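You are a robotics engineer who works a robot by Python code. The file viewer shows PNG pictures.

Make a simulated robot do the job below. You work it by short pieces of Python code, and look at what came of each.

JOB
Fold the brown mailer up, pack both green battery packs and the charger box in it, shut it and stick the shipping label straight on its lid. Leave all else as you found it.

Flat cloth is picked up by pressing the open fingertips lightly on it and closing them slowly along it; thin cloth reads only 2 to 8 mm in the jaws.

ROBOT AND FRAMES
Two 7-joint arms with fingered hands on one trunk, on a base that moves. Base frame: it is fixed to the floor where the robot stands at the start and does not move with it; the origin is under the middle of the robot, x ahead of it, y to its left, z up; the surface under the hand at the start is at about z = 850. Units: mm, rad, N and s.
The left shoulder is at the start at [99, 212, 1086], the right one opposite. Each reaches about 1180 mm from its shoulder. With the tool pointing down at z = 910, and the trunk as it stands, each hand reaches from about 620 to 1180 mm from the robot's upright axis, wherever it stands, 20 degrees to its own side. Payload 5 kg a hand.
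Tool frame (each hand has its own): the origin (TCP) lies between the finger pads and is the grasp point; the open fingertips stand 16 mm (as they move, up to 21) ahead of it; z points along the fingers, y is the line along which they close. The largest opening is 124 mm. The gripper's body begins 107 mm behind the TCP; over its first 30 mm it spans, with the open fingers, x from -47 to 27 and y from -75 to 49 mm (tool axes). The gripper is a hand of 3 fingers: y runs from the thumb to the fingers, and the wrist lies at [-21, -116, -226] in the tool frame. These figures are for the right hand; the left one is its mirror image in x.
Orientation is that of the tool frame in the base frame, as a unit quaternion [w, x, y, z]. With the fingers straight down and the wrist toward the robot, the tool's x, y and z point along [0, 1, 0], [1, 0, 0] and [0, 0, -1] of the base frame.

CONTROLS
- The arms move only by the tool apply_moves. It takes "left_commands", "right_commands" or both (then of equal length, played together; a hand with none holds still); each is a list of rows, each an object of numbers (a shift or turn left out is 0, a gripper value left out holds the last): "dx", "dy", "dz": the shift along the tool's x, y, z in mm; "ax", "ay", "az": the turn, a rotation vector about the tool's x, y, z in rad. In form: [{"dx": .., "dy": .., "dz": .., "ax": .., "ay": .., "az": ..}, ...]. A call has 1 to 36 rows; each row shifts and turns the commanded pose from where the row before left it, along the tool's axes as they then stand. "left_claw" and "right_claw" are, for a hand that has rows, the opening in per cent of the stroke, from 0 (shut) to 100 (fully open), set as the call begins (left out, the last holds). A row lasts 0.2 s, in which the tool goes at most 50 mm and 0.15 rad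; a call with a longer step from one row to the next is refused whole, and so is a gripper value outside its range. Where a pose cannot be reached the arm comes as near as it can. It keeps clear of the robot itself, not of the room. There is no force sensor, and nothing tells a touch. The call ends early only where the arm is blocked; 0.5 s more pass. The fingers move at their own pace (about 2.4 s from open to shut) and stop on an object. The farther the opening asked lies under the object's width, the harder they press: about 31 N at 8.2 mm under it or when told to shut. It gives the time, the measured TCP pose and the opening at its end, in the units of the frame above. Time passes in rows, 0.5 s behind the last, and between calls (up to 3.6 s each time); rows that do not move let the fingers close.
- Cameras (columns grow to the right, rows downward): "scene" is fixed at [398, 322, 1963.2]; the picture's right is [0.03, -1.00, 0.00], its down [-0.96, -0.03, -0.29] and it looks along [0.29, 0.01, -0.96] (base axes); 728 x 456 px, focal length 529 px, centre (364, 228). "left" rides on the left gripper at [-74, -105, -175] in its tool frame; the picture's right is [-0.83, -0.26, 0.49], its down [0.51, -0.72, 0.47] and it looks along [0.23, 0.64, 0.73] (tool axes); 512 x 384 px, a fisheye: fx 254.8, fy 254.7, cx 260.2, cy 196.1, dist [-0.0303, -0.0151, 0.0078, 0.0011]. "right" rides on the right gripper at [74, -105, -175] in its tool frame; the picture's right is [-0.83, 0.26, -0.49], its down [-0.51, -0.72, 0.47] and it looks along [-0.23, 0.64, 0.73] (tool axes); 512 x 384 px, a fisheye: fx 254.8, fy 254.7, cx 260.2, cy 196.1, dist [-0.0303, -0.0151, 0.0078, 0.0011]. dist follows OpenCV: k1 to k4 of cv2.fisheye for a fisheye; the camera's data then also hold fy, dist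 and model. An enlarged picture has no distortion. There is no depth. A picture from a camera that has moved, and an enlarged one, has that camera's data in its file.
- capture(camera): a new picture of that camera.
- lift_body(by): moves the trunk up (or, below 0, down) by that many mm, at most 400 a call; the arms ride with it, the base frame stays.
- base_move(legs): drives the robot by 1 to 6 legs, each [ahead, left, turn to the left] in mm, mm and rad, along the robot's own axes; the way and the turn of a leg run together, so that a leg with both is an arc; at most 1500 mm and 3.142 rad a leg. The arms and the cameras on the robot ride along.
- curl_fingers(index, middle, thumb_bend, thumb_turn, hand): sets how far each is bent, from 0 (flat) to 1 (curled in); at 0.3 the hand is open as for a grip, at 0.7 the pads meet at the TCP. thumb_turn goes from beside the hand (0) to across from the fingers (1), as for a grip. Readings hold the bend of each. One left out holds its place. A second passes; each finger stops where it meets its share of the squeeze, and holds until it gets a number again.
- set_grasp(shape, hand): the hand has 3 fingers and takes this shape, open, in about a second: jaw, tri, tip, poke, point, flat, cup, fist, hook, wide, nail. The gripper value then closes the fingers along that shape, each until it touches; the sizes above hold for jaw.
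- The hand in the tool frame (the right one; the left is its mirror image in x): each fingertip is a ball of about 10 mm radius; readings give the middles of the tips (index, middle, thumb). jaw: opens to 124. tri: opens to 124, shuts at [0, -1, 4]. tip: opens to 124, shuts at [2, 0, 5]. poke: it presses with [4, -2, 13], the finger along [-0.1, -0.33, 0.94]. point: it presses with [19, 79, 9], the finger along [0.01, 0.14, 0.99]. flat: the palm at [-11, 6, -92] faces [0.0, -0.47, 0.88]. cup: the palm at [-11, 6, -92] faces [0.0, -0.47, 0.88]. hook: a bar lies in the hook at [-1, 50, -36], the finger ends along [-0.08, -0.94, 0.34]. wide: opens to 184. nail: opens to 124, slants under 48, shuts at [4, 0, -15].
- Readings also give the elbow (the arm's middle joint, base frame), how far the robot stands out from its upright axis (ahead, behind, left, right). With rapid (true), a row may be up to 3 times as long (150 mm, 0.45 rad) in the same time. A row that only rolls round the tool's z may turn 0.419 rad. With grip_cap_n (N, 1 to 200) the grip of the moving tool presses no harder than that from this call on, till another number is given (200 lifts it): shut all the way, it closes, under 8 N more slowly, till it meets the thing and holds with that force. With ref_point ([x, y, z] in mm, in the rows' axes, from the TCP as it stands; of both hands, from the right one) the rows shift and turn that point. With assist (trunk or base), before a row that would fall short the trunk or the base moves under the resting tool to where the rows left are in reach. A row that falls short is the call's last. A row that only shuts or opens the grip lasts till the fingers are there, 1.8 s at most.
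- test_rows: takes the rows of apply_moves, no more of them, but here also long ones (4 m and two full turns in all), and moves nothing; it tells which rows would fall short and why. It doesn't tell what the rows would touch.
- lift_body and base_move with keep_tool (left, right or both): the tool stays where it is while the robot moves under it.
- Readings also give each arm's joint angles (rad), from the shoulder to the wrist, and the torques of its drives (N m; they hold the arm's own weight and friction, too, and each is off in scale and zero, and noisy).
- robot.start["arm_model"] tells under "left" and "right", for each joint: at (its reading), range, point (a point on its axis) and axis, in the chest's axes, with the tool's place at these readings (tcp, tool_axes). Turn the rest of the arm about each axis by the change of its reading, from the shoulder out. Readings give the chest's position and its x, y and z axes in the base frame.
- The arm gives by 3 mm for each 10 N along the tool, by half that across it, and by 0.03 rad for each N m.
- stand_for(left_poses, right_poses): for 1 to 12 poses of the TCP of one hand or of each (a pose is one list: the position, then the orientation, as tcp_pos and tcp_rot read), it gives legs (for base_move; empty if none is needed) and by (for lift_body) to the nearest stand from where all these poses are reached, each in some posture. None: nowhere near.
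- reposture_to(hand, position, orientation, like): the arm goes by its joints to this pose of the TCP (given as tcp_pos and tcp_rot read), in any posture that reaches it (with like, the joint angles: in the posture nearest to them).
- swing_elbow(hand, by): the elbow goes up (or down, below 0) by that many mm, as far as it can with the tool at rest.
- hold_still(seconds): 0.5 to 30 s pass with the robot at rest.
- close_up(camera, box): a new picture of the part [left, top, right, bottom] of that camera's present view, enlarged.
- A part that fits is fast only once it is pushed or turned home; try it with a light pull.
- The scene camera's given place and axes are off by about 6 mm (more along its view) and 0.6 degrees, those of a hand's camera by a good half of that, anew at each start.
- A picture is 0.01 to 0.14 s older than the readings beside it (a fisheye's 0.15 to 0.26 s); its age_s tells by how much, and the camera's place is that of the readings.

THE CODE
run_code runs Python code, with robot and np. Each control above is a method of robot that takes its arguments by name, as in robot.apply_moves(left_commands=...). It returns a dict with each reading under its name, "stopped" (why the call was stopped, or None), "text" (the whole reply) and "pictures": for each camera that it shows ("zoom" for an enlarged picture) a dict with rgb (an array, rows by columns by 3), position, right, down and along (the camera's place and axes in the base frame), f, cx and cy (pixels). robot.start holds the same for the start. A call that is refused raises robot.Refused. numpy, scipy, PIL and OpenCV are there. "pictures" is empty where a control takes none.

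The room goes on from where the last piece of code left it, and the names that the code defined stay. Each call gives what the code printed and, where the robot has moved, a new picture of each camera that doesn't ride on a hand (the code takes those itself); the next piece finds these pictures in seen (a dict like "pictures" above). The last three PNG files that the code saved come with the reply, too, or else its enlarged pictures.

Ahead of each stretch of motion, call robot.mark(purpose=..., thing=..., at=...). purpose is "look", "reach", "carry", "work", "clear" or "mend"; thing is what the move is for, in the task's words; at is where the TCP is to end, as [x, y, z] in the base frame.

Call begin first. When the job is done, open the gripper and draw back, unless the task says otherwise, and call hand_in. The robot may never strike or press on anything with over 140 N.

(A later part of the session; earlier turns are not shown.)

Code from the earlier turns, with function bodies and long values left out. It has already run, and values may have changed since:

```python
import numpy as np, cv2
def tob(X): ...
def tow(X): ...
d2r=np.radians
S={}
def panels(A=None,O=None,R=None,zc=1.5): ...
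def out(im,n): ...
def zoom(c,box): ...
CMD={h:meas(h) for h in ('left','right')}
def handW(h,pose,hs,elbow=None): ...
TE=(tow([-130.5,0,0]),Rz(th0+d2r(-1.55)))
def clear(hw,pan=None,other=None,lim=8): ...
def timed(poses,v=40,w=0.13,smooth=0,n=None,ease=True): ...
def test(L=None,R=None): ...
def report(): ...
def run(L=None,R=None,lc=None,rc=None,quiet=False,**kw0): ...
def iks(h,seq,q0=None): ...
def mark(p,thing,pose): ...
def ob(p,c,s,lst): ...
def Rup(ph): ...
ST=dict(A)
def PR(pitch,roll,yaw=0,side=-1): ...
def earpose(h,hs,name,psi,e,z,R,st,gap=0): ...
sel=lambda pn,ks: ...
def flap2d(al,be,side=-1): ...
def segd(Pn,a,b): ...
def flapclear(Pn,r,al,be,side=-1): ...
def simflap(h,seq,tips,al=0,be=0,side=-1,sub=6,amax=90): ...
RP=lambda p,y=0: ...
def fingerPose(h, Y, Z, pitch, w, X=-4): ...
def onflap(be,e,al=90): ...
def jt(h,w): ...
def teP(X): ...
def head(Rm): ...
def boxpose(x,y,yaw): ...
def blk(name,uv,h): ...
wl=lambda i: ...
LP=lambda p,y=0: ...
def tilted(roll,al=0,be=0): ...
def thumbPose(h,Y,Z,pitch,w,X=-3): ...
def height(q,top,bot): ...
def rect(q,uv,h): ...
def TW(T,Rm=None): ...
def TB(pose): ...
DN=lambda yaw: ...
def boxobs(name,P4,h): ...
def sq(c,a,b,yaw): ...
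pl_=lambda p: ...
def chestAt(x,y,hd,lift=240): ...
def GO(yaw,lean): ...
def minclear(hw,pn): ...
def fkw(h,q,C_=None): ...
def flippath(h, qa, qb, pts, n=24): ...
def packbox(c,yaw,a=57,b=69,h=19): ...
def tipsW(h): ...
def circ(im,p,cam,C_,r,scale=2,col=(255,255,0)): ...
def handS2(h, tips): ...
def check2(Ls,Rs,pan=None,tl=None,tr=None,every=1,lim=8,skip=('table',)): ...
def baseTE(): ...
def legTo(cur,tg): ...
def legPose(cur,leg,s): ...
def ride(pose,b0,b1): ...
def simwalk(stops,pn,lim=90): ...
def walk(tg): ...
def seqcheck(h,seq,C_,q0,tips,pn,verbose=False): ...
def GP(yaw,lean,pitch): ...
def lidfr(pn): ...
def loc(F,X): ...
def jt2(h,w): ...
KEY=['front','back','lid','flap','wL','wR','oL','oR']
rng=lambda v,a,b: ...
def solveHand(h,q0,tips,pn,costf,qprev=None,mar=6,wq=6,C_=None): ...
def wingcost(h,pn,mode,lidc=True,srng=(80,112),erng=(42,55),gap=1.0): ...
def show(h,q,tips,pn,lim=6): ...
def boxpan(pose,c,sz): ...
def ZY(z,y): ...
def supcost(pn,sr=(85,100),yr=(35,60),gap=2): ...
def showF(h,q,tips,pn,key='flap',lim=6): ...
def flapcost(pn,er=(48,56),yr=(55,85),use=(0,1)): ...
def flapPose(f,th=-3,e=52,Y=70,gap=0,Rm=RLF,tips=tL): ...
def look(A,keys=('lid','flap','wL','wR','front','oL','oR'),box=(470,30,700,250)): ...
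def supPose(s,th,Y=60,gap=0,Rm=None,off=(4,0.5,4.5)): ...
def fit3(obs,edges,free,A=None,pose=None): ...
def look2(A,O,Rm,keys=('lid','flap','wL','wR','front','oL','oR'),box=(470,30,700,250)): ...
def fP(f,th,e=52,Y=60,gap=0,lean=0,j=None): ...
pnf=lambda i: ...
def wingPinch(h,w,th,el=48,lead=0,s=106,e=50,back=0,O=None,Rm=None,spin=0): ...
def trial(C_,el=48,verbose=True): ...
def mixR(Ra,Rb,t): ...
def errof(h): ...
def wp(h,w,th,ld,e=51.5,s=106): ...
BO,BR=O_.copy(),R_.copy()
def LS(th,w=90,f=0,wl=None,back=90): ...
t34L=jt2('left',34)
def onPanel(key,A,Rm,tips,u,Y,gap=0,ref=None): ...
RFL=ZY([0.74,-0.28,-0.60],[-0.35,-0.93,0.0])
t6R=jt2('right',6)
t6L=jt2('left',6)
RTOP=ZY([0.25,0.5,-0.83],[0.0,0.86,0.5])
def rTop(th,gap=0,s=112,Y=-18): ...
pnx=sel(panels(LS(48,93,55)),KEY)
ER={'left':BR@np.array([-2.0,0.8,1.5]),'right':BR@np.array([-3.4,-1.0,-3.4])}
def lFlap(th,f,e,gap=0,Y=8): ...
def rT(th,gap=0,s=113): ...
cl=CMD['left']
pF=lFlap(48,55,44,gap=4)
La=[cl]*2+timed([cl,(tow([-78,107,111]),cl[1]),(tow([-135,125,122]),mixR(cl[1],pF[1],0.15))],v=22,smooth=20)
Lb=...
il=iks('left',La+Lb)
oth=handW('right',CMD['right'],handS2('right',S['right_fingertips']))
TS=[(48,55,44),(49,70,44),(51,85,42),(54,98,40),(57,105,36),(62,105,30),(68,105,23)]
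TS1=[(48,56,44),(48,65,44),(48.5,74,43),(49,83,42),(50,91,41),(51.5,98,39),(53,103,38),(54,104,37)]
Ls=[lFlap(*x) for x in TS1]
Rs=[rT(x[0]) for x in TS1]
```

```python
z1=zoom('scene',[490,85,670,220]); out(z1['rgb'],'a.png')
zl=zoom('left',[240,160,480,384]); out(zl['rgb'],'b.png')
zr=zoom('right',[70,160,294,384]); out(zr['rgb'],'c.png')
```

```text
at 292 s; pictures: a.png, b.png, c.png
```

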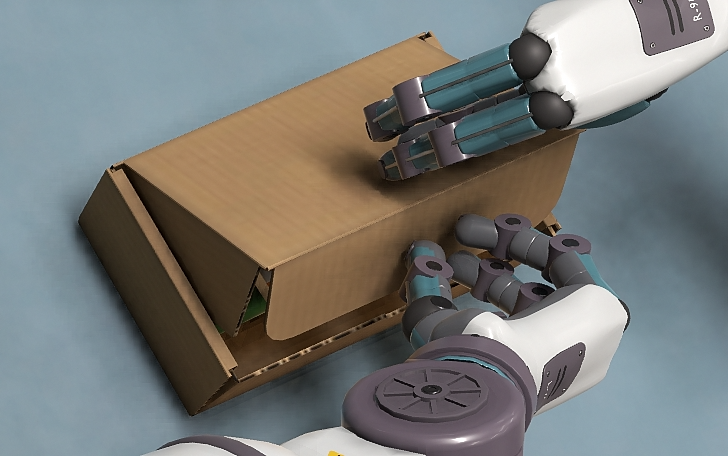

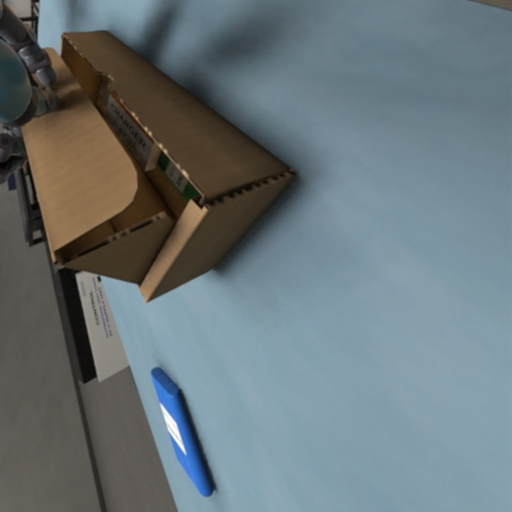

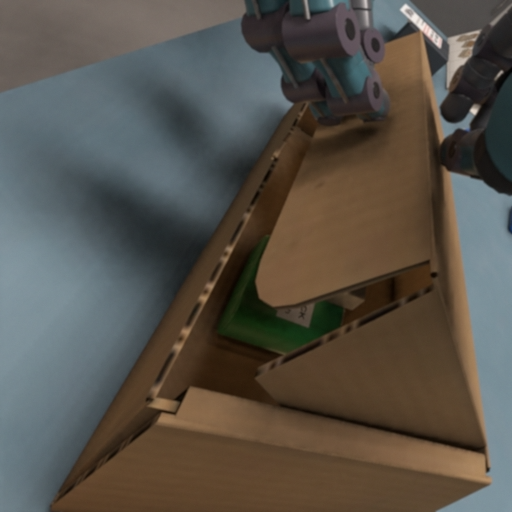

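```python
obs=ob(z1,'scene',1,[('bottom',3,192,416),('bottom',2,77,222),('oL',2,106,170),('lid',1,123,163),('lid',0,417,37),('lid',2,266,269),('front',2,239,381)])+ob(zl,'left',1,[('bottom',3,295,175),('bottom',2,216,268),('oL',2,147,301),('front',2,204,200),('front',3,63,34),('bottom',0,105,31),('flap',1,55,252),('wL',5,167,213)])+ob(zr,'right',1,[('front',3,150,399),('oR',2,489,482),('flap',0,431,261),('wR',5,258,373),('bottom',0,52,506),('flap',1,419,35)])
ed=ob(z1,'scene',1,[('flap',4,320,326),('flap',4,390,294),('front',2,300,355),('front',2,380,319)])+ob(zl,'left',1,[('flap',4,125,148),('flap',4,100,114),('flap',1,90,228),('front',2,150,134)])+ob(zr,'right',1,[('flap',4,272,235),('flap',4,300,172),('flap',7,350,288),('front',2,205,295),('front',2,250,205)])
A_,O_,R_=fit3(obs,ed,['x','y','yaw','lid','flap','front','back','wL','wR'],LS(54,90,104))
BO,BR=O_.copy(),R_.copy(); ST.update(A_); print(teP(BO).round(1),head(BR)-head(TE[1]))
pnn=panels(ST)
for k in ('lid','flap','front'): print(k,np.round([tob(x) for x in pnn[k]],0).tolist())
H=tob(pnn['lid'][0]); print('tip radius',np.linalg.norm((tob(pnn['flap'][4])-H)[[0,2]]),'wall',np.linalg.norm((tob(pnn['front'][2])-H)[[0,2]]))
z,l,r=look2(ST,BO,BR)
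```

```text
{'x': 4.1, 'y': -0.2, 'yaw': -1.2, 'lid': 55.4, 'flap': 99.1, 'front': 85.9, 'back': 89.8, 'wL': 89.5, 'wR': 89.0} res [0.9 1.3 1.7 0.7 1.2 0.2 1.6 2.  4.  1.1 2.7 2.8 3.4 1.4 0.6 1.7 0.9 1.7 0.  1.3 2.4] [-0.2 -0.7  0.1 -0.1 -0.2 -1.2 -2.6 -1.2  0.7  0.  -1.3  1.3  2.4]
[212.5 -20.    0. ] 9.942766944714919
lid [[77.0, -110.0, 79.0], [77.0, 110.0, 79.0], [-44.0, 110.0, 163.0], [-44.0, -110.0, 163.0]]
flap [[-44.0, -105.0, 163.0], [-44.0, 105.0, 163.0], [-67.0, 105.0, 117.0], [-73.0, 99.0, 104.0], [-75.0, 84.0, 99.0], [-75.0, -84.0, 99.0], [-73.0, -99.0, 104.0], [-67.0, -105.0, 117.0]]
front [[-77.0, -118.0, 1.0], [-77.0, 118.0, 1.0], [-82.0, 118.0, 77.0], [-82.0, -118.0, 77.0]]
tip radius 153.79760072897804 wall 159.64378937762567
left lid:[[161.0, -16.0, -49.0], [161.0, -21.0, -26.0], [155.0, 6.0, -38.0]] flap:[[46.0, -16.0, 21.0], [24.0, -21.0, 17.0], [36.0, 6.0, 13.0]] wL:[[161.0, 48.0, -125.0], [161.0, 25.0, -131.0], [155.0, 37.0, -103.0]]
right lid:[[129.0, 6.0, 16.0], [114.0, 1.0, 34.0], [116.0, -19.0, 14.0]] flap:[[-13.0, 6.0, -21.0], [-28.0, 1.0, -39.0], [-9.0, -19.0, -34.0]] wR:[[129.0, -18.0, -115.0], [114.0, -36.0, -110.0], [116.0, -16.0, -90.0]]
at 292 s; pictures: z.png, lr.png
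```

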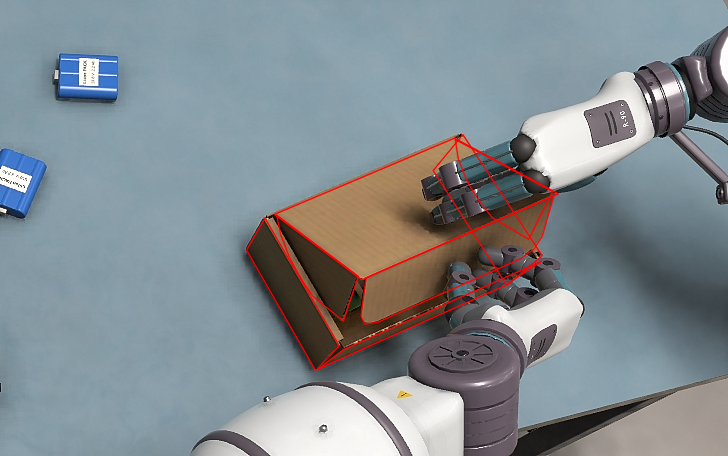

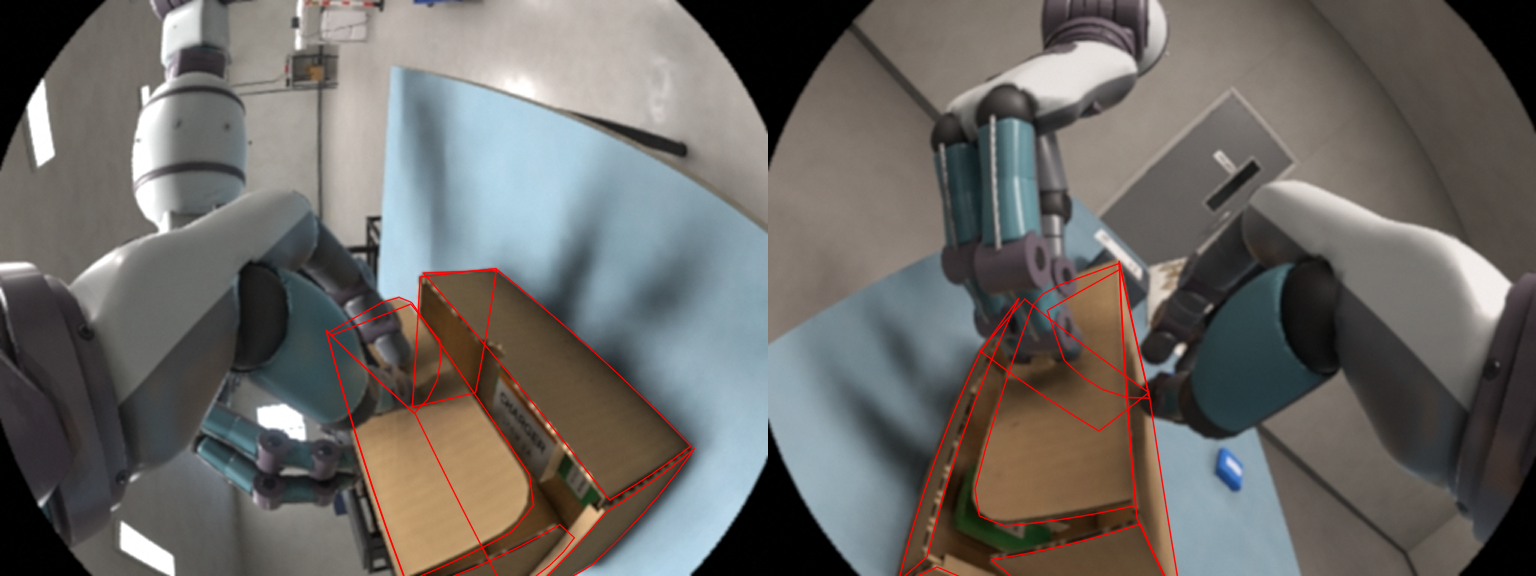

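```python
ER={'left':BR@np.array([-2.2,0.7,3.2]),'right':BR@np.array([-3.1,-1.7,-1.3])}
TS2=[(56,101,38,117),(57.5,104,39,119),(59,106,40,121),(60.5,107,40,123),(61.5,107,40,124)]
Ls=[lFlap(*x[:3],Y=6) for x in TS2]; Rs=[rT(x[0],0,x[3]) for x in TS2]
print([tob(p[0]).round(1).tolist() for p in [CMD['left']]+Ls]); print([tob(p[0]).round(1).tolist() for p in [CMD['right']]+Rs])
run(Ls,Rs)
z,l,r=look2(LS(61.5,90,106),BO,BR)
zr=zoom('right',[70,160,294,384]); zl=zoom('left',[240,160,480,384]); out(np.hstack([zl['rgb'],zr['rgb']]),'c.png')
```

```text
[[-76.0, -5.6, 136.3], [-75.7, -6.0, 129.8], [-75.6, -6.0, 123.8], [-75.9, -6.0, 118.1], [-76.2, -6.0, 113.9], [-76.8, -6.0, 111.3]]
[[-9.0, -7.4, 167.3], [-11.3, -6.7, 164.4], [-14.9, -6.7, 163.1], [-18.5, -6.7, 161.7], [-22.1, -6.7, 160.1], [-24.2, -6.7, 158.8]]
["left joints allow a turn about the tool's z of: [3.84, -4.538]", "right joints allow a turn about the tool's z of: [0.873, -6.283]"]
left tcp [-79.5  -5.  115.1] err [-2.7  1.   3.8] [-0.1 -0.5  0.3] w 5.3 bend [0.69, 0.68, 0.69, 1.0]
   tips [[-84.7, -15.5, 106.1], [-71.7, -21.6, 124.4], [-70.7, 7.0, 114.9]] 
   q [1.574, 0.775, -1.693, 2.016, 0.422, -0.456, -0.215] tq [35.54, 5.5, 22.46, 2.16, -0.26, 0.05, 0.55]
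right tcp [-27.   -7.2 158. ] err [-2.8 -0.5 -0.8] [-0.3 -0.  -0.2] w 7.1 bend [0.69, 0.69, 0.68, 1.0]
   tips [[-34.2, 8.1, 158.2], [-11.8, 3.1, 164.0], [-24.2, -15.9, 149.4]] 
   q [1.393, 0.698, -1.223, 1.464, -0.824, 0.892, 1.625] tq [31.19, 6.14, 15.95, 8.19, 1.11, 0.28, 0.82]
left lid:[[155.0, -16.0, -53.0], [152.0, -22.0, -31.0], [147.0, 7.0, -39.0]] flap:[[49.0, -16.0, 22.0], [29.0, -22.0, 13.0], [38.0, 7.0, 10.0]] wL:[[155.0, 53.0, -125.0], [152.0, 31.0, -131.0], [147.0, 39.0, -102.0]]
right lid:[[136.0, 8.0, 16.0], [119.0, 3.0, 32.0], [123.0, -16.0, 14.0]] flap:[[-12.0, 8.0, -16.0], [-23.0, 3.0, -37.0], [-6.0, -16.0, -28.0]] wR:[[136.0, -16.0, -117.0], [119.0, -32.0, -112.0], [123.0, -14.0, -93.0]]
at 294 s; pictures: scene, z.png, lr.png, c.png
```

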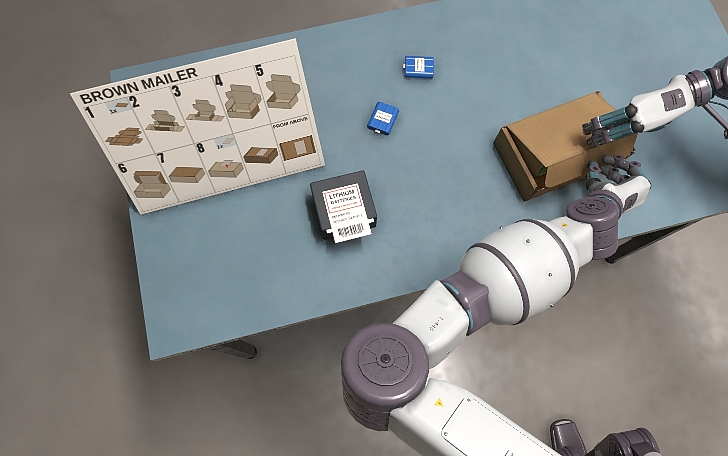

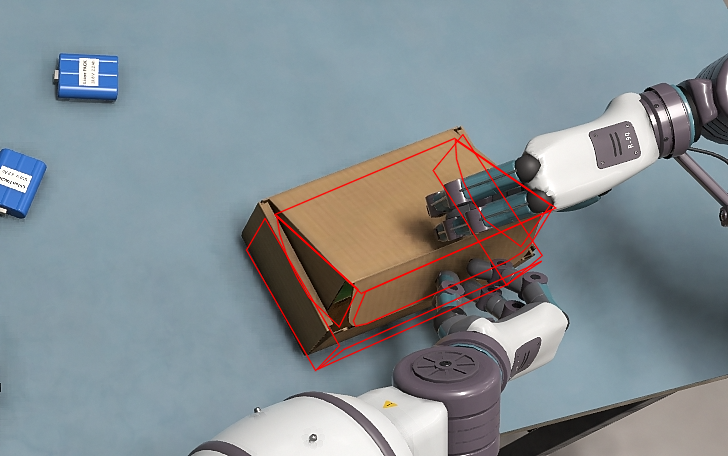

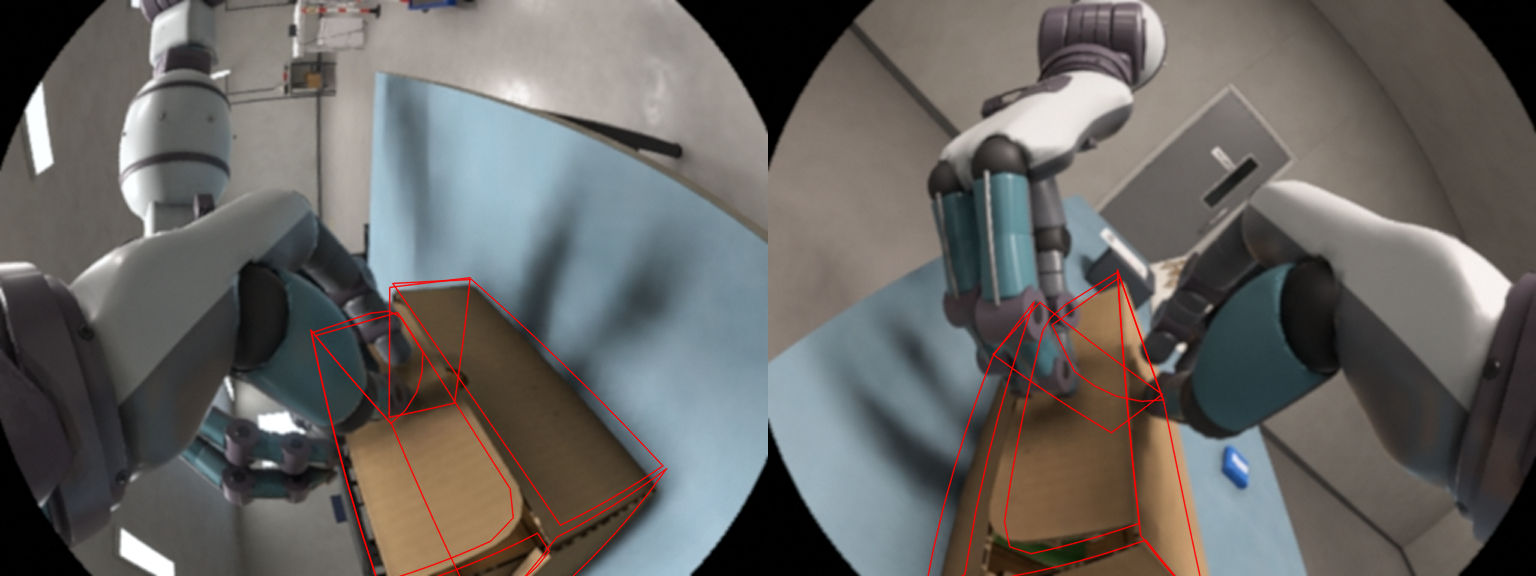

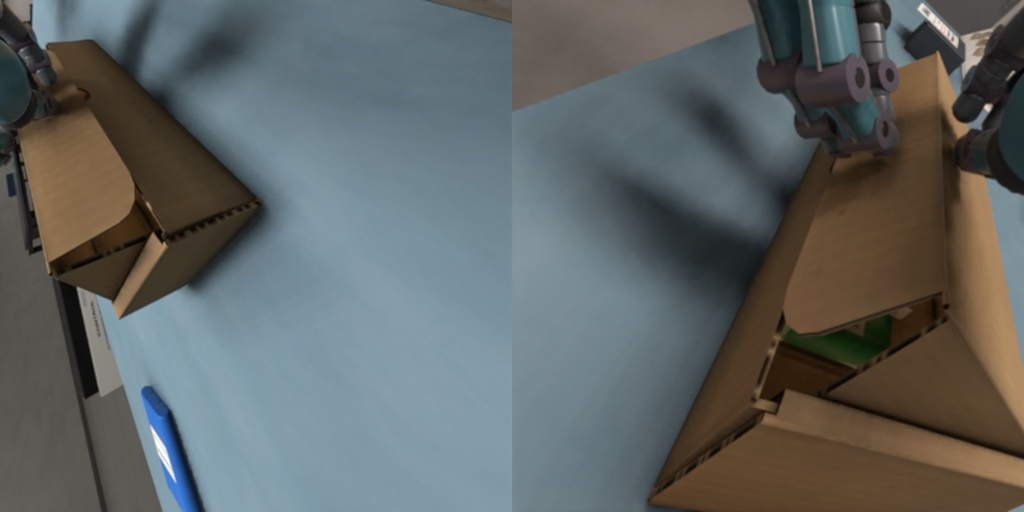

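```python
z1=zoom('scene',[485,80,665,215]); out(z1['rgb'],'a.png')
zl2=zoom('left',[300,280,400,380]); zr2=zoom('right',[110,290,204,384]); out(np.hstack([zl2['rgb'],zr2['rgb']]),'b.png')
zl3=zoom('left',[245,190,335,280]); zr3=zoom('right',[130,220,220,310]); out(np.hstack([zl3['rgb'],zr3['rgb']]),'c.png')
```

```text
at 294 s; pictures: a.png, b.png, c.png
```

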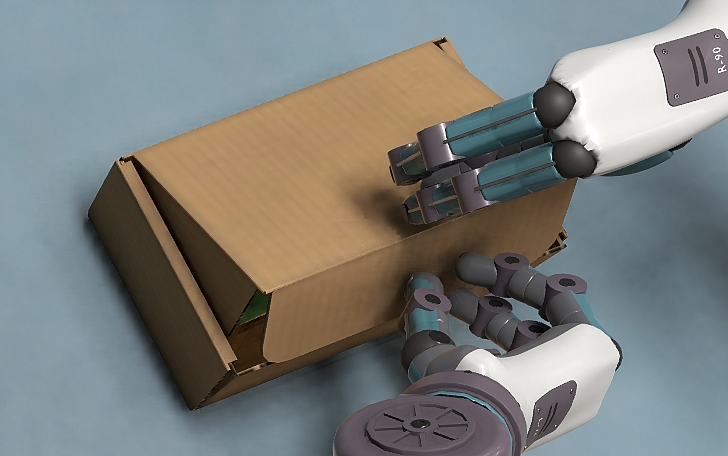

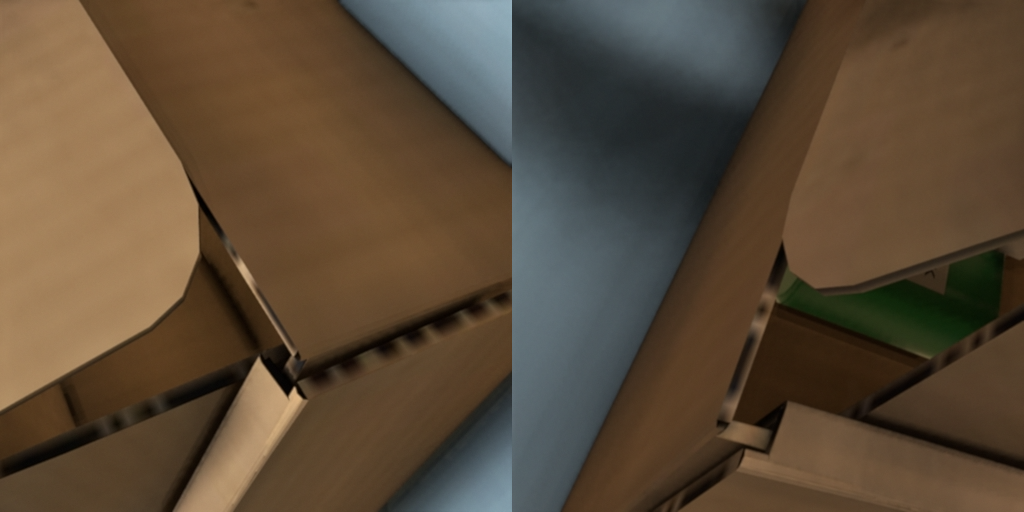

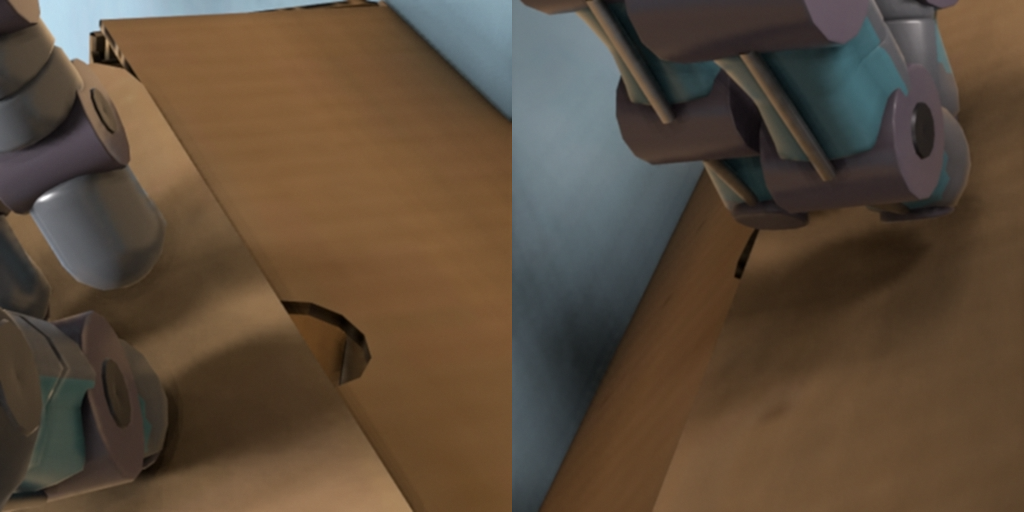

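```python
obs=ob(z1,'scene',1,[('bottom',3,191,410),('bottom',2,88,215),('oL',2,115,163),('lid',1,132,156),('lid',0,431,41),('lid',2,265,293),('front',2,238,374),('front',3,566,246)])+ob(zl,'left',1,[('bottom',3,262,203),('bottom',2,188,286),('oL',2,119,319),('front',2,163,233),('front',3,49,44),('bottom',0,93,40),('flap',1,50,264)])+ob(zr,'right',1,[('front',3,752-512,401),('flap',0,943-512,293),('bottom',0,648-512,501),('flap',1,938-512,51)])
ed=ob(zl2,'left',1,[('flap',4,130,78),('flap',4,90,18),('flap',1,60,378),('front',2,250,283)])+ob(zr2,'right',1,[('flap',4,800-512,180),('flap',4,835-512,75),('flap',7,950-512,252),('front',2,755-512,335)])
A_,O_,R_=fit3(obs,ed,['x','y','yaw','lid','flap','front','back'],LS(63,90,96))
BO,BR=O_.copy(),R_.copy(); ST.update(A_); print(teP(BO).round(1),head(BR)-head(TE[1]))
pnn=panels(ST)
for k in ('lid','flap','front'): print(k,np.round([tob(x) for x in pnn[k]],0).tolist())
report()
z,l,r=look2(ST,BO,BR)
```

```text
{'x': 12.4, 'y': 0.2, 'yaw': -2.1, 'lid': 65.0, 'flap': 91.4, 'front': 86.1, 'back': 89.8} res [2.3 1.1 1.  0.7 1.8 2.1 2.9 1.  2.1 3.5 2.3 1.2 4.1 3.4 1.3 1.5 1.4 0.1 3.7] [ 0.9  0.5 -1.3  0.9 -0.9  0.1 -2.1  0. ]
[224.7 -17.7   0. ] 7.884172160855588
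lid [[77.0, -110.0, 79.0], [77.0, 110.0, 79.0], [-56.0, 110.0, 142.0], [-56.0, -110.0, 142.0]]
flap [[-56.0, -105.0, 142.0], [-56.0, 105.0, 142.0], [-77.0, 105.0, 95.0], [-83.0, 99.0, 82.0], [-85.0, 84.0, 76.0], [-85.0, -84.0, 76.0], [-83.0, -99.0, 82.0], [-77.0, -105.0, 95.0]]
front [[-77.0, -118.0, 1.0], [-77.0, 118.0, 1.0], [-82.0, 118.0, 77.0], [-82.0, -118.0, 77.0]]
left tcp [-91.7  -8.5 115.1] err [-2.7  0.9  3.8] [-0.1 -0.5  0.3] w 5.3 bend [0.69, 0.68, 0.69, 1.0]
   tips [[-96.5, -19.2, 106.1], [-83.3, -24.8, 124.4], [-83.3, 3.8, 114.9]] 
   q [1.574, 0.775, -1.693, 2.016, 0.422, -0.456, -0.215] tq [35.54, 5.5, 22.46, 2.16, -0.26, 0.05, 0.55]
right tcp [-39.2  -8.8 158. ] err [-2.8 -0.6 -0.8] [-0.3 -0.  -0.2] w 7.1 bend [0.69, 0.69, 0.68, 1.0]
   tips [[-46.9, 6.2, 158.2], [-24.3, 2.0, 164.0], [-36.0, -17.5, 149.4]] 
   q [1.393, 0.698, -1.223, 1.464, -0.824, 0.892, 1.625] tq [31.19, 6.14, 15.95, 8.19, 1.11, 0.28, 0.82]
left lid:[[169.0, -19.0, -50.0], [165.0, -25.0, -27.0], [161.0, 4.0, -36.0]] flap:[[49.0, -19.0, 22.0], [27.0, -25.0, 17.0], [36.0, 4.0, 14.0]] wL:[[169.0, 50.0, -128.0], [165.0, 27.0, -134.0], [161.0, 36.0, -105.0]]
right lid:[[146.0, 6.0, 19.0], [128.0, 2.0, 34.0], [133.0, -17.0, 15.0]] flap:[[-19.0, 6.0, -2.0], [-33.0, 2.0, -21.0], [-15.0, -17.0, -16.0]] wR:[[146.0, -19.0, -115.0], [128.0, -34.0, -111.0], [133.0, -15.0, -92.0]]
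at 294 s; pictures: z.png, lr.png
```

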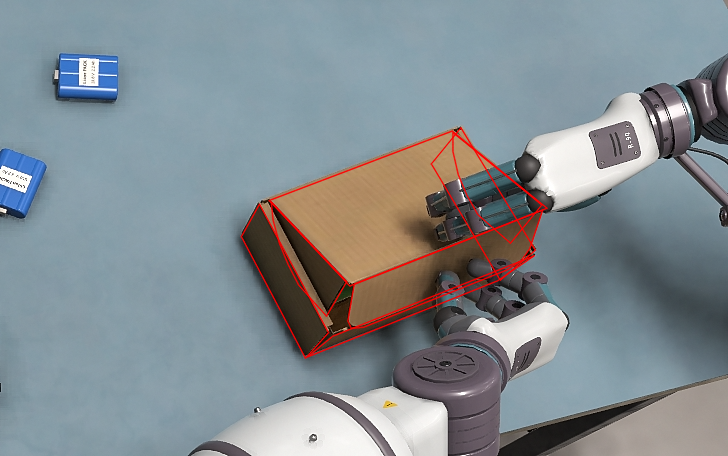

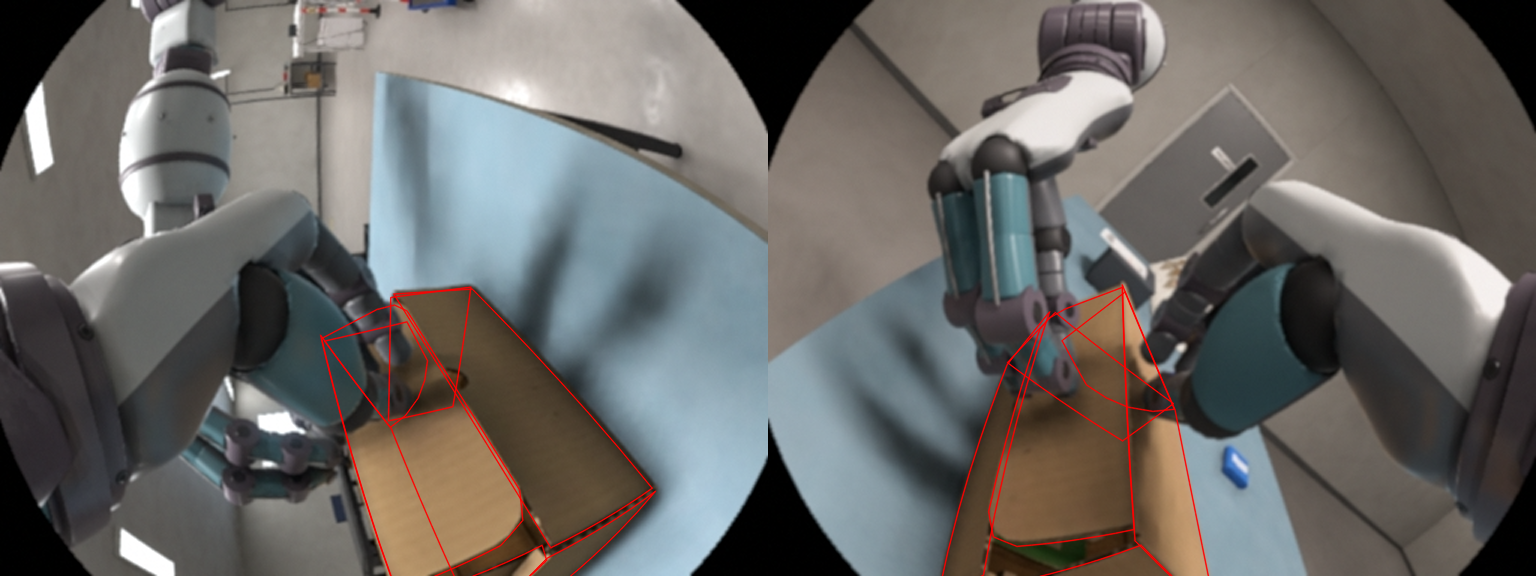

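```python
def sh(p,d): return (p[0]+BR@np.array(d,float),p[1])
cl,cr=CMD['left'],CMD['right']
Ls=[sh(cl,[1.5,0,-1]),sh(cl,[3,0,-3]),sh(cl,[4,0,-5]),sh(cl,[4.5,0,-6.5])]
Rs=[sh(cr,[-0.5,0,0]),sh(cr,[-1.2,0,-0.5]),sh(cr,[-2,0,-1.2]),sh(cr,[-2.5,0,-2])]
mark('work','mailer lid flap',Ls[-1]); run(Ls,Rs)
z,l,r=look2(ST,BO,BR)
zl2=zoom('left',[300,280,400,380]); zr2=zoom('right',[110,290,204,384]); out(np.hstack([zl2['rgb'],zr2['rgb']]),'b.png')
```

```text
["left joints allow a turn about the tool's z of: [3.84, -4.538]", "right joints allow a turn about the tool's z of: [0.873, -6.283]"]
left tcp [-92.   -8.9 111.4] err [-7.5  0.5  6.6] [-0.1 -0.9  0.4] w 6.4 bend [0.69, 0.68, 0.68, 1.0]
   tips [[-96.8, -19.7, 102.4], [-83.6, -25.2, 120.7], [-85.5, -0.0, 110.1]] 
   q [1.564, 0.773, -1.689, 2.007, 0.414, -0.449, -0.216] tq [35.23, 7.19, 20.17, -2.25, -0.05, -1.07, 0.47]
right tcp [-40.7  -9.5 159. ] err [-1.8 -1.3  2.2] [-0.2 -0.4 -0.2] w 7.6 bend [0.69, 0.69, 0.67, 1.0]
   tips [[-48.4, 5.5, 159.1], [-25.9, 1.4, 165.1], [-37.6, -19.1, 150.3]] 
   q [1.389, 0.702, -1.222, 1.471, -0.824, 0.888, 1.623] tq [27.81, 6.75, 12.48, 9.03, 0.92, 2.03, 1.0]
left lid:[[167.0, -20.0, -53.0], [163.0, -25.0, -31.0], [161.0, -0.0, -41.0]] flap:[[52.0, -20.0, 21.0], [30.0, -25.0, 16.0], [41.0, -0.0, 14.0]] wL:[[167.0, 53.0, -129.0], [163.0, 31.0, -134.0], [161.0, 41.0, -109.0]]
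right lid:[[148.0, 6.0, 19.0], [130.0, 1.0, 34.0], [134.0, -19.0, 16.0]] flap:[[-19.0, 6.0, -0.0], [-33.0, 1.0, -19.0], [-15.0, -19.0, -14.0]] wR:[[148.0, -19.0, -115.0], [130.0, -34.0, -110.0], [134.0, -16.0, -90.0]]
at 295 s; pictures: scene, z.png, lr.png, b.png
```

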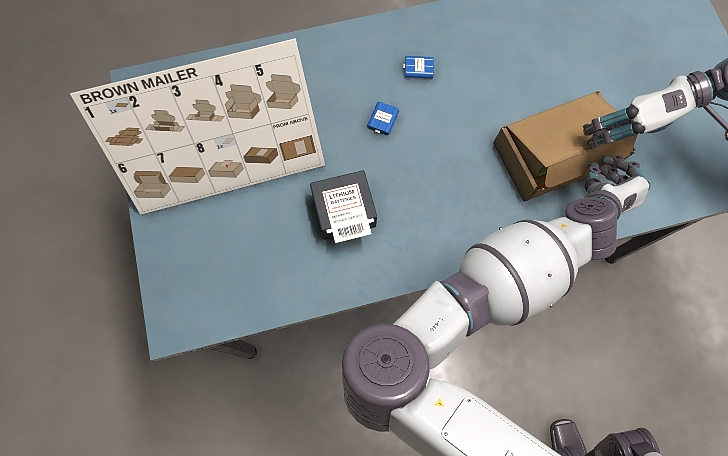

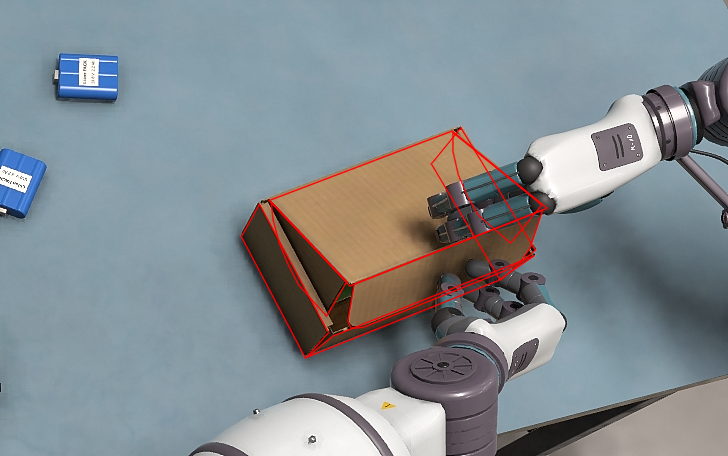

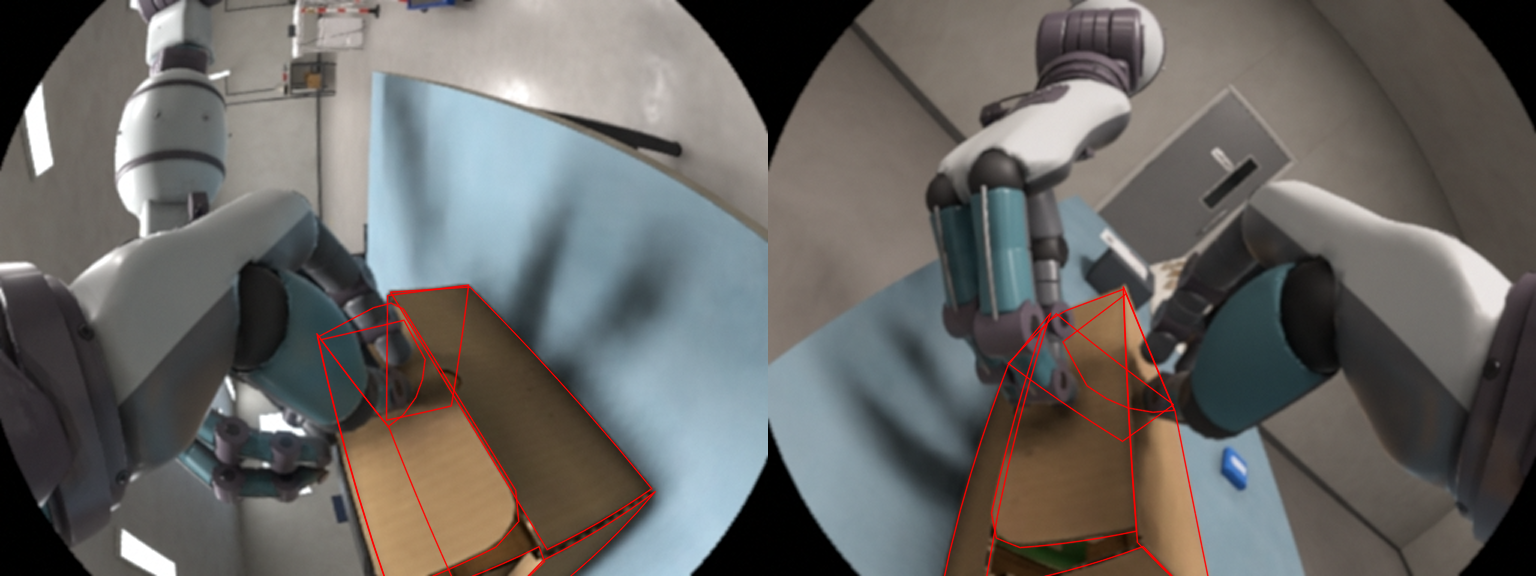

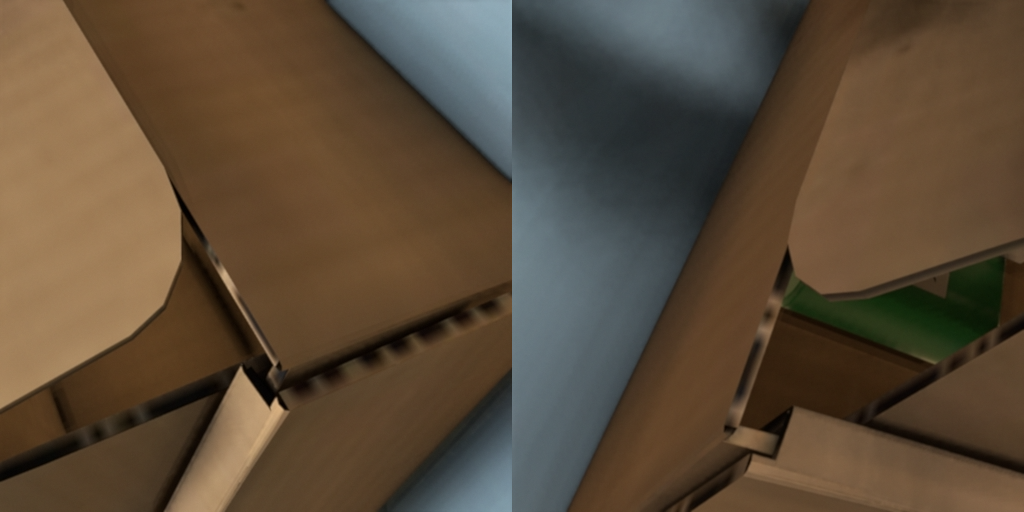

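```python
RBK=ZY([-0.12,0.5,-0.86],[0.0,0.86,0.5])
def rBack(gap=0,Z=58,Y=0):
    Rw=BR@RBK; tp=t6R@Rw.T; j=(tp@BR[:,0]).argmin()
    return tow([77+11.5+gap,Y,Z])-tp[j]-BR@np.array([-3.2,-1.2,-3.6]),Rw
ER['left']=BR@np.array([-2.0,0.7,2.8])
cl,cr=CMD['left'],CMD['right']; pB=rBack(3); print(tob(pB[0]).round(0))
Rs=timed([cr,sh(cr,[8,0,22]),(tow([25,-10,178]),mixR(cr[1],pB[1],0.5)),(tow([100,-10,128]),mixR(cr[1],pB[1],0.95)),sh(pB,[5,0,22]),pB],v=22,smooth=24)
pl=lFlap(57,79,46,Y=3); print(tob(pl[0]).round(0),tob(cl[0]).round(0))
Ls=[sh(cl,[-3.5,0,4]),sh(cl,[-8,0,10]),(cl[0]*0.35+pl[0]*0.65,pl[1]),pl]
pnx=sel(panels(LS(55,90,79)),KEY)
check2(Ls,Rs,pnx,lim=12); test(Ls,Rs)
```

```text
[104. -12.  58.]
[-92.  -9. 133.] [-84.  -9. 105.]
0 L 0/0.52 index-flap:-2 index_tip-flap:3 middle-flap:-10 middle_tip-flap:-3 thumb-flap:-15 thumb_tip-flap:3 | R 0/1.06 index-lid:-4 index_tip-lid:-8 middle_tip-lid:10 thumb-lid:-10 thumb_tip-lid:-9 index-flap:-4 index_tip-flap:-8 thumb-flap:-8 thumb_tip-flap:2
1 L 0/0.51 index-flap:-4 index_tip-flap:-3 middle-flap:-8 middle_tip-flap:-11 thumb-flap:-13 thumb_tip-flap:-4 | R 0/1.03 index_tip-lid:11 thumb-lid:9 thumb_tip-lid:9
2 L 0/0.52 index-flap:-8 index_tip-flap:-11 middle-flap:-3 middle_tip-flap:-8 thumb-flap:-12 thumb_tip-flap:-8 | R 0/0.93 
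3 L 0/0.50 index-flap:1 index_tip-flap:-3 middle-flap:6 middle_tip-flap:1 thumb-flap:-3 thumb_tip-flap:-6 | R 0/0.83 
4 L 0/0.50 index-flap:1 index_tip-flap:-3 middle-flap:6 middle_tip-flap:1 thumb-flap:-3 thumb_tip-flap:-6 | R 0/0.74 
5 L 0/0.50 index-flap:1 index_tip-flap:-3 middle-flap:6 middle_tip-flap:1 thumb-flap:-3 thumb_tip-flap:-6 | R 0/0.65 
6 L 0/0.50 index-flap:1 index_tip-flap:-3 middle-flap:6 middle_tip-flap:1 thumb-flap:-3 thumb_tip-flap:-6 | R 0/0.40 
7 L 0/0.50 index-flap:1 index_tip-flap:-3 middle-flap:6 middle_tip-flap:1 thumb-flap:-3 thumb_tip-flap:-6 | R 21/0.33 
8 L 0/0.50 index-flap:1 index_tip-flap:-3 middle-flap:6 middle_tip-flap:1 thumb-flap:-3 thumb_tip-flap:-6 | R 38/0.33 
9 L 0/0.50 index-flap:1 index_tip-flap:-3 middle-flap:6 middle_tip-flap:1 thumb-flap:-3 thumb_tip-flap:-6 | R 48/0.33 index_tip-back:10 index-lid:12 index_tip-lid:10
10 L 0/0.50 index-flap:1 index_tip-flap:-3 middle-flap:6 middle_tip-flap:1 thumb-flap:-3 thumb_tip-flap:-6 | R 53/0.33 index-back:8 index_tip-back:8 index-lid:8 index_tip-lid:10
11 L 0/0.50 index-flap:1 index_tip-flap:-3 middle-flap:6 middle_tip-flap:1 thumb-flap:-3 thumb_tip-flap:-6 | R 54/0.33 index-back:6 index_tip-back:6 index-lid:6
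right hand would fall short: row 8, 9, 10, 11 (row 8: the arm is stretched; short by 9.0 mm and 0.017 rad; the last pose is in reach with the trunk moved by -100.0 mm; with assist the robot looks for a place from which the rows are in reach)
left fingertips at the last pose, as now bent (base frame): [[844.0, -174.0, 977.0], [859.0, -174.0, 994.0], [847.0, -151.0, 984.0]]
right fingertips at the last pose, as now bent (base frame): [[1009.0, -79.0, 908.0], [1031.0, -69.0, 906.0], [1029.0, -96.0, 896.0]]
at 295 s; pictures: scene
```

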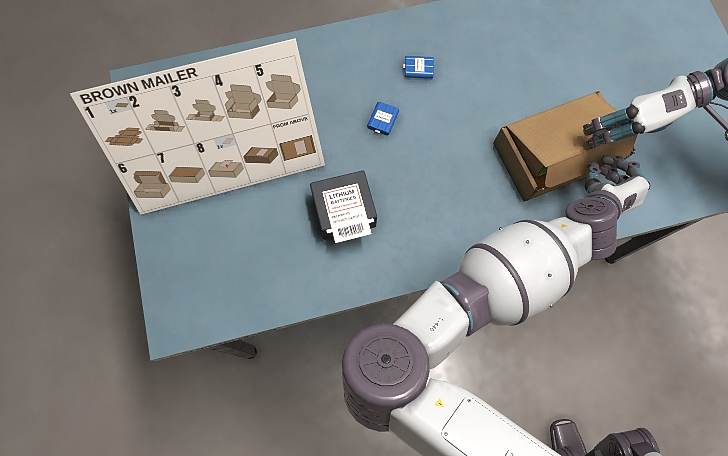

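```python
def rEdge(gap=0,ang=48,Y=-5,Rm=RTOP):
    Rw=BR@Rm; n=np.array([np.cos(d2r(ang)),0,np.sin(d2r(ang))])
    return tow(np.array([77.5,Y,79.])+n*(11.5+gap))-Rw@t6R[2]-BR@np.array([-3.2,-1.2,-3.6]),Rw
pB=rEdge(1); print(tob(pB[0]).round(0))
Rs=timed([cr,sh(cr,[8,0,22]),(tow([25,-5,175]),pB[1]),sh(pB,[6,0,28]),pB],v=22,smooth=24)
check2(None,Rs,pnx,lim=14); test(Ls,Rs)
```

```text
[ 88.   6. 101.]
0 L 0/0.54 index-front:12 index_tip-front:9 index-flap:-1 index_tip-flap:8 middle-flap:-11 middle_tip-flap:2 thumb-flap:-14 thumb_tip-flap:8 | R 0/1.06 index-lid:-4 index_tip-lid:-8 middle-lid:12 middle_tip-lid:9 thumb-lid:-11 thumb_tip-lid:-10 index-flap:-4 index_tip-flap:-8 middle_tip-flap:14 thumb-flap:-8 thumb_tip-flap:2
1 L 0/0.54 index-front:12 index_tip-front:9 index-flap:-1 index_tip-flap:8 middle-flap:-11 middle_tip-flap:2 thumb-flap:-14 thumb_tip-flap:8 | R 0/1.07 index-lid:12 index_tip-lid:10 thumb-lid:7 thumb_tip-lid:8 index-flap:13 index_tip-flap:11 thumb-flap:11
2 L 0/0.54 index-front:12 index_tip-front:9 index-flap:-1 index_tip-flap:8 middle-flap:-11 middle_tip-flap:2 thumb-flap:-14 thumb_tip-flap:8 | R 0/1.03 
3 L 0/0.54 index-front:12 index_tip-front:9 index-flap:-1 index_tip-flap:8 middle-flap:-11 middle_tip-flap:2 thumb-flap:-14 thumb_tip-flap:8 | R 0/0.99 
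4 L 0/0.54 index-front:12 index_tip-front:9 index-flap:-1 index_tip-flap:8 middle-flap:-11 middle_tip-flap:2 thumb-flap:-14 thumb_tip-flap:8 | R 0/0.95 
5 L 0/0.54 index-front:12 index_tip-front:9 index-flap:-1 index_tip-flap:8 middle-flap:-11 middle_tip-flap:2 thumb-flap:-14 thumb_tip-flap:8 | R 0/0.90 
6 L 0/0.54 index-front:12 index_tip-front:9 index-flap:-1 index_tip-flap:8 middle-flap:-11 middle_tip-flap:2 thumb-flap:-14 thumb_tip-flap:8 | R 0/0.85 
7 L 0/0.54 index-front:12 index_tip-front:9 index-flap:-1 index_tip-flap:8 middle-flap:-11 middle_tip-flap:2 thumb-flap:-14 thumb_tip-flap:8 | R 0/0.81 
8 L 0/0.54 index-front:12 index_tip-front:9 index-flap:-1 index_tip-flap:8 middle-flap:-11 middle_tip-flap:2 thumb-flap:-14 thumb_tip-flap:8 | R 0/0.79 thumb-lid:14
9 L 0/0.54 index-front:12 index_tip-front:9 index-flap:-1 index_tip-flap:8 middle-flap:-11 middle_tip-flap:2 thumb-flap:-14 thumb_tip-flap:8 | R 0/0.79 index_tip-back:13 thumb-back:8 thumb_tip-back:9 index-lid:12 index_tip-lid:9 thumb-lid:6 thumb_tip-lid:8
every row is in reach
left fingertips at the last pose, as now bent (base frame): [[844.0, -174.0, 977.0], [859.0, -174.0, 994.0], [847.0, -151.0, 984.0]]
right fingertips at the last pose, as now bent (base frame): [[990.0, -67.0, 948.0], [1012.0, -62.0, 954.0], [1009.0, -85.0, 939.0]]
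at 295 s; pictures: scene
```

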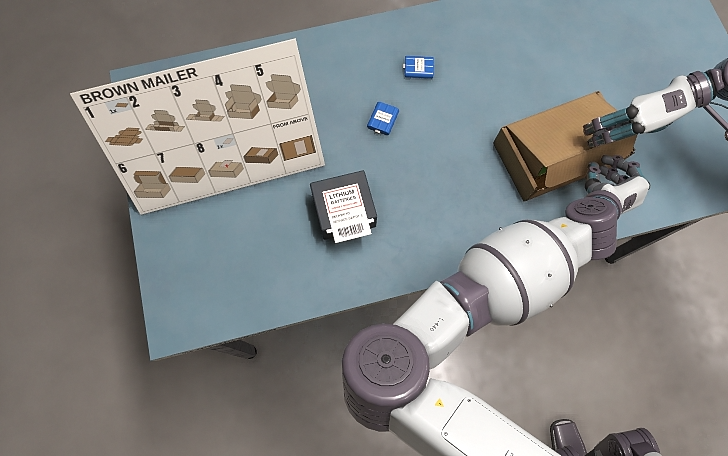

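```python
pB=rEdge(4,36); pl=lFlap(57,79,46,gap=2,Y=3)
Ls=[sh(cl,[-4.5,0,5]),sh(cl,[-9,0,12]),(cl[0]*0.25+pl[0]*0.75+BR@np.array([-2,0,0]),pl[1]),pl]
Rs=[sh(cr,[1,0,3])]+timed([sh(cr,[1,0,3]),sh(cr,[9,0,26]),(tow([27,-5,178]),pB[1]),sh(pB,[8,0,28]),pB],v=22,smooth=24)
mark('mend','mailer lid flap',pB); run(Ls,Rs)
z,l,r=look2(LS(57,90,79),BO,BR)
```

```text
["left joints allow a turn about the tool's z of: [3.84, -4.363]", "right joints allow a turn about the tool's z of: [4.538, -1.047]"]
left tcp [-93.3  -7.7 136.5] err [0.2 1.3 1.6] [-0.  -0.4  0.2] w 5.8 bend [0.69, 0.68, 0.68, 1.0]
   tips [[-98.5, -18.2, 127.5], [-85.5, -24.3, 145.7], [-86.5, 3.4, 134.7]] 
   q [1.648, 0.789, -1.731, 2.032, 0.503, -0.421, -0.257] tq [36.17, 4.37, 22.93, 3.61, 0.01, 0.74, 0.56]
right tcp [89.   4.8 99.9] err [-3.4 -1.  -1. ] [-0.1  0.2 -0.2] w 6.7 bend [0.69, 0.69, 0.69, 1.0]
   tips [[81.8, 20.0, 100.1], [104.2, 15.1, 105.8], [89.1, -5.2, 91.1]] 
   q [1.428, 0.393, -1.194, 0.904, -0.796, 1.052, 1.424] tq [37.98, -0.42, 13.2, 7.7, 1.08, -0.49, 0.63]
left lid:[[174.0, -18.0, -55.0], [173.0, -24.0, -33.0], [167.0, 3.0, -42.0]] flap:[[59.0, -18.0, 15.0], [37.0, -24.0, 18.0], [45.0, 3.0, 11.0]] wL:[[174.0, 55.0, -127.0], [173.0, 33.0, -133.0], [167.0, 42.0, -106.0]]
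right lid:[[8.0, 20.0, 20.0], [-8.0, 15.0, 37.0], [-4.0, -5.0, 17.0]] flap:[[-47.0, 20.0, -134.0], [-66.0, 15.0, -146.0], [-45.0, -5.0, -146.0]] wR:[[8.0, -20.0, -129.0], [-8.0, -37.0, -124.0], [-4.0, -17.0, -104.0]]
at 298 s; pictures: scene, z.png, lr.png
```

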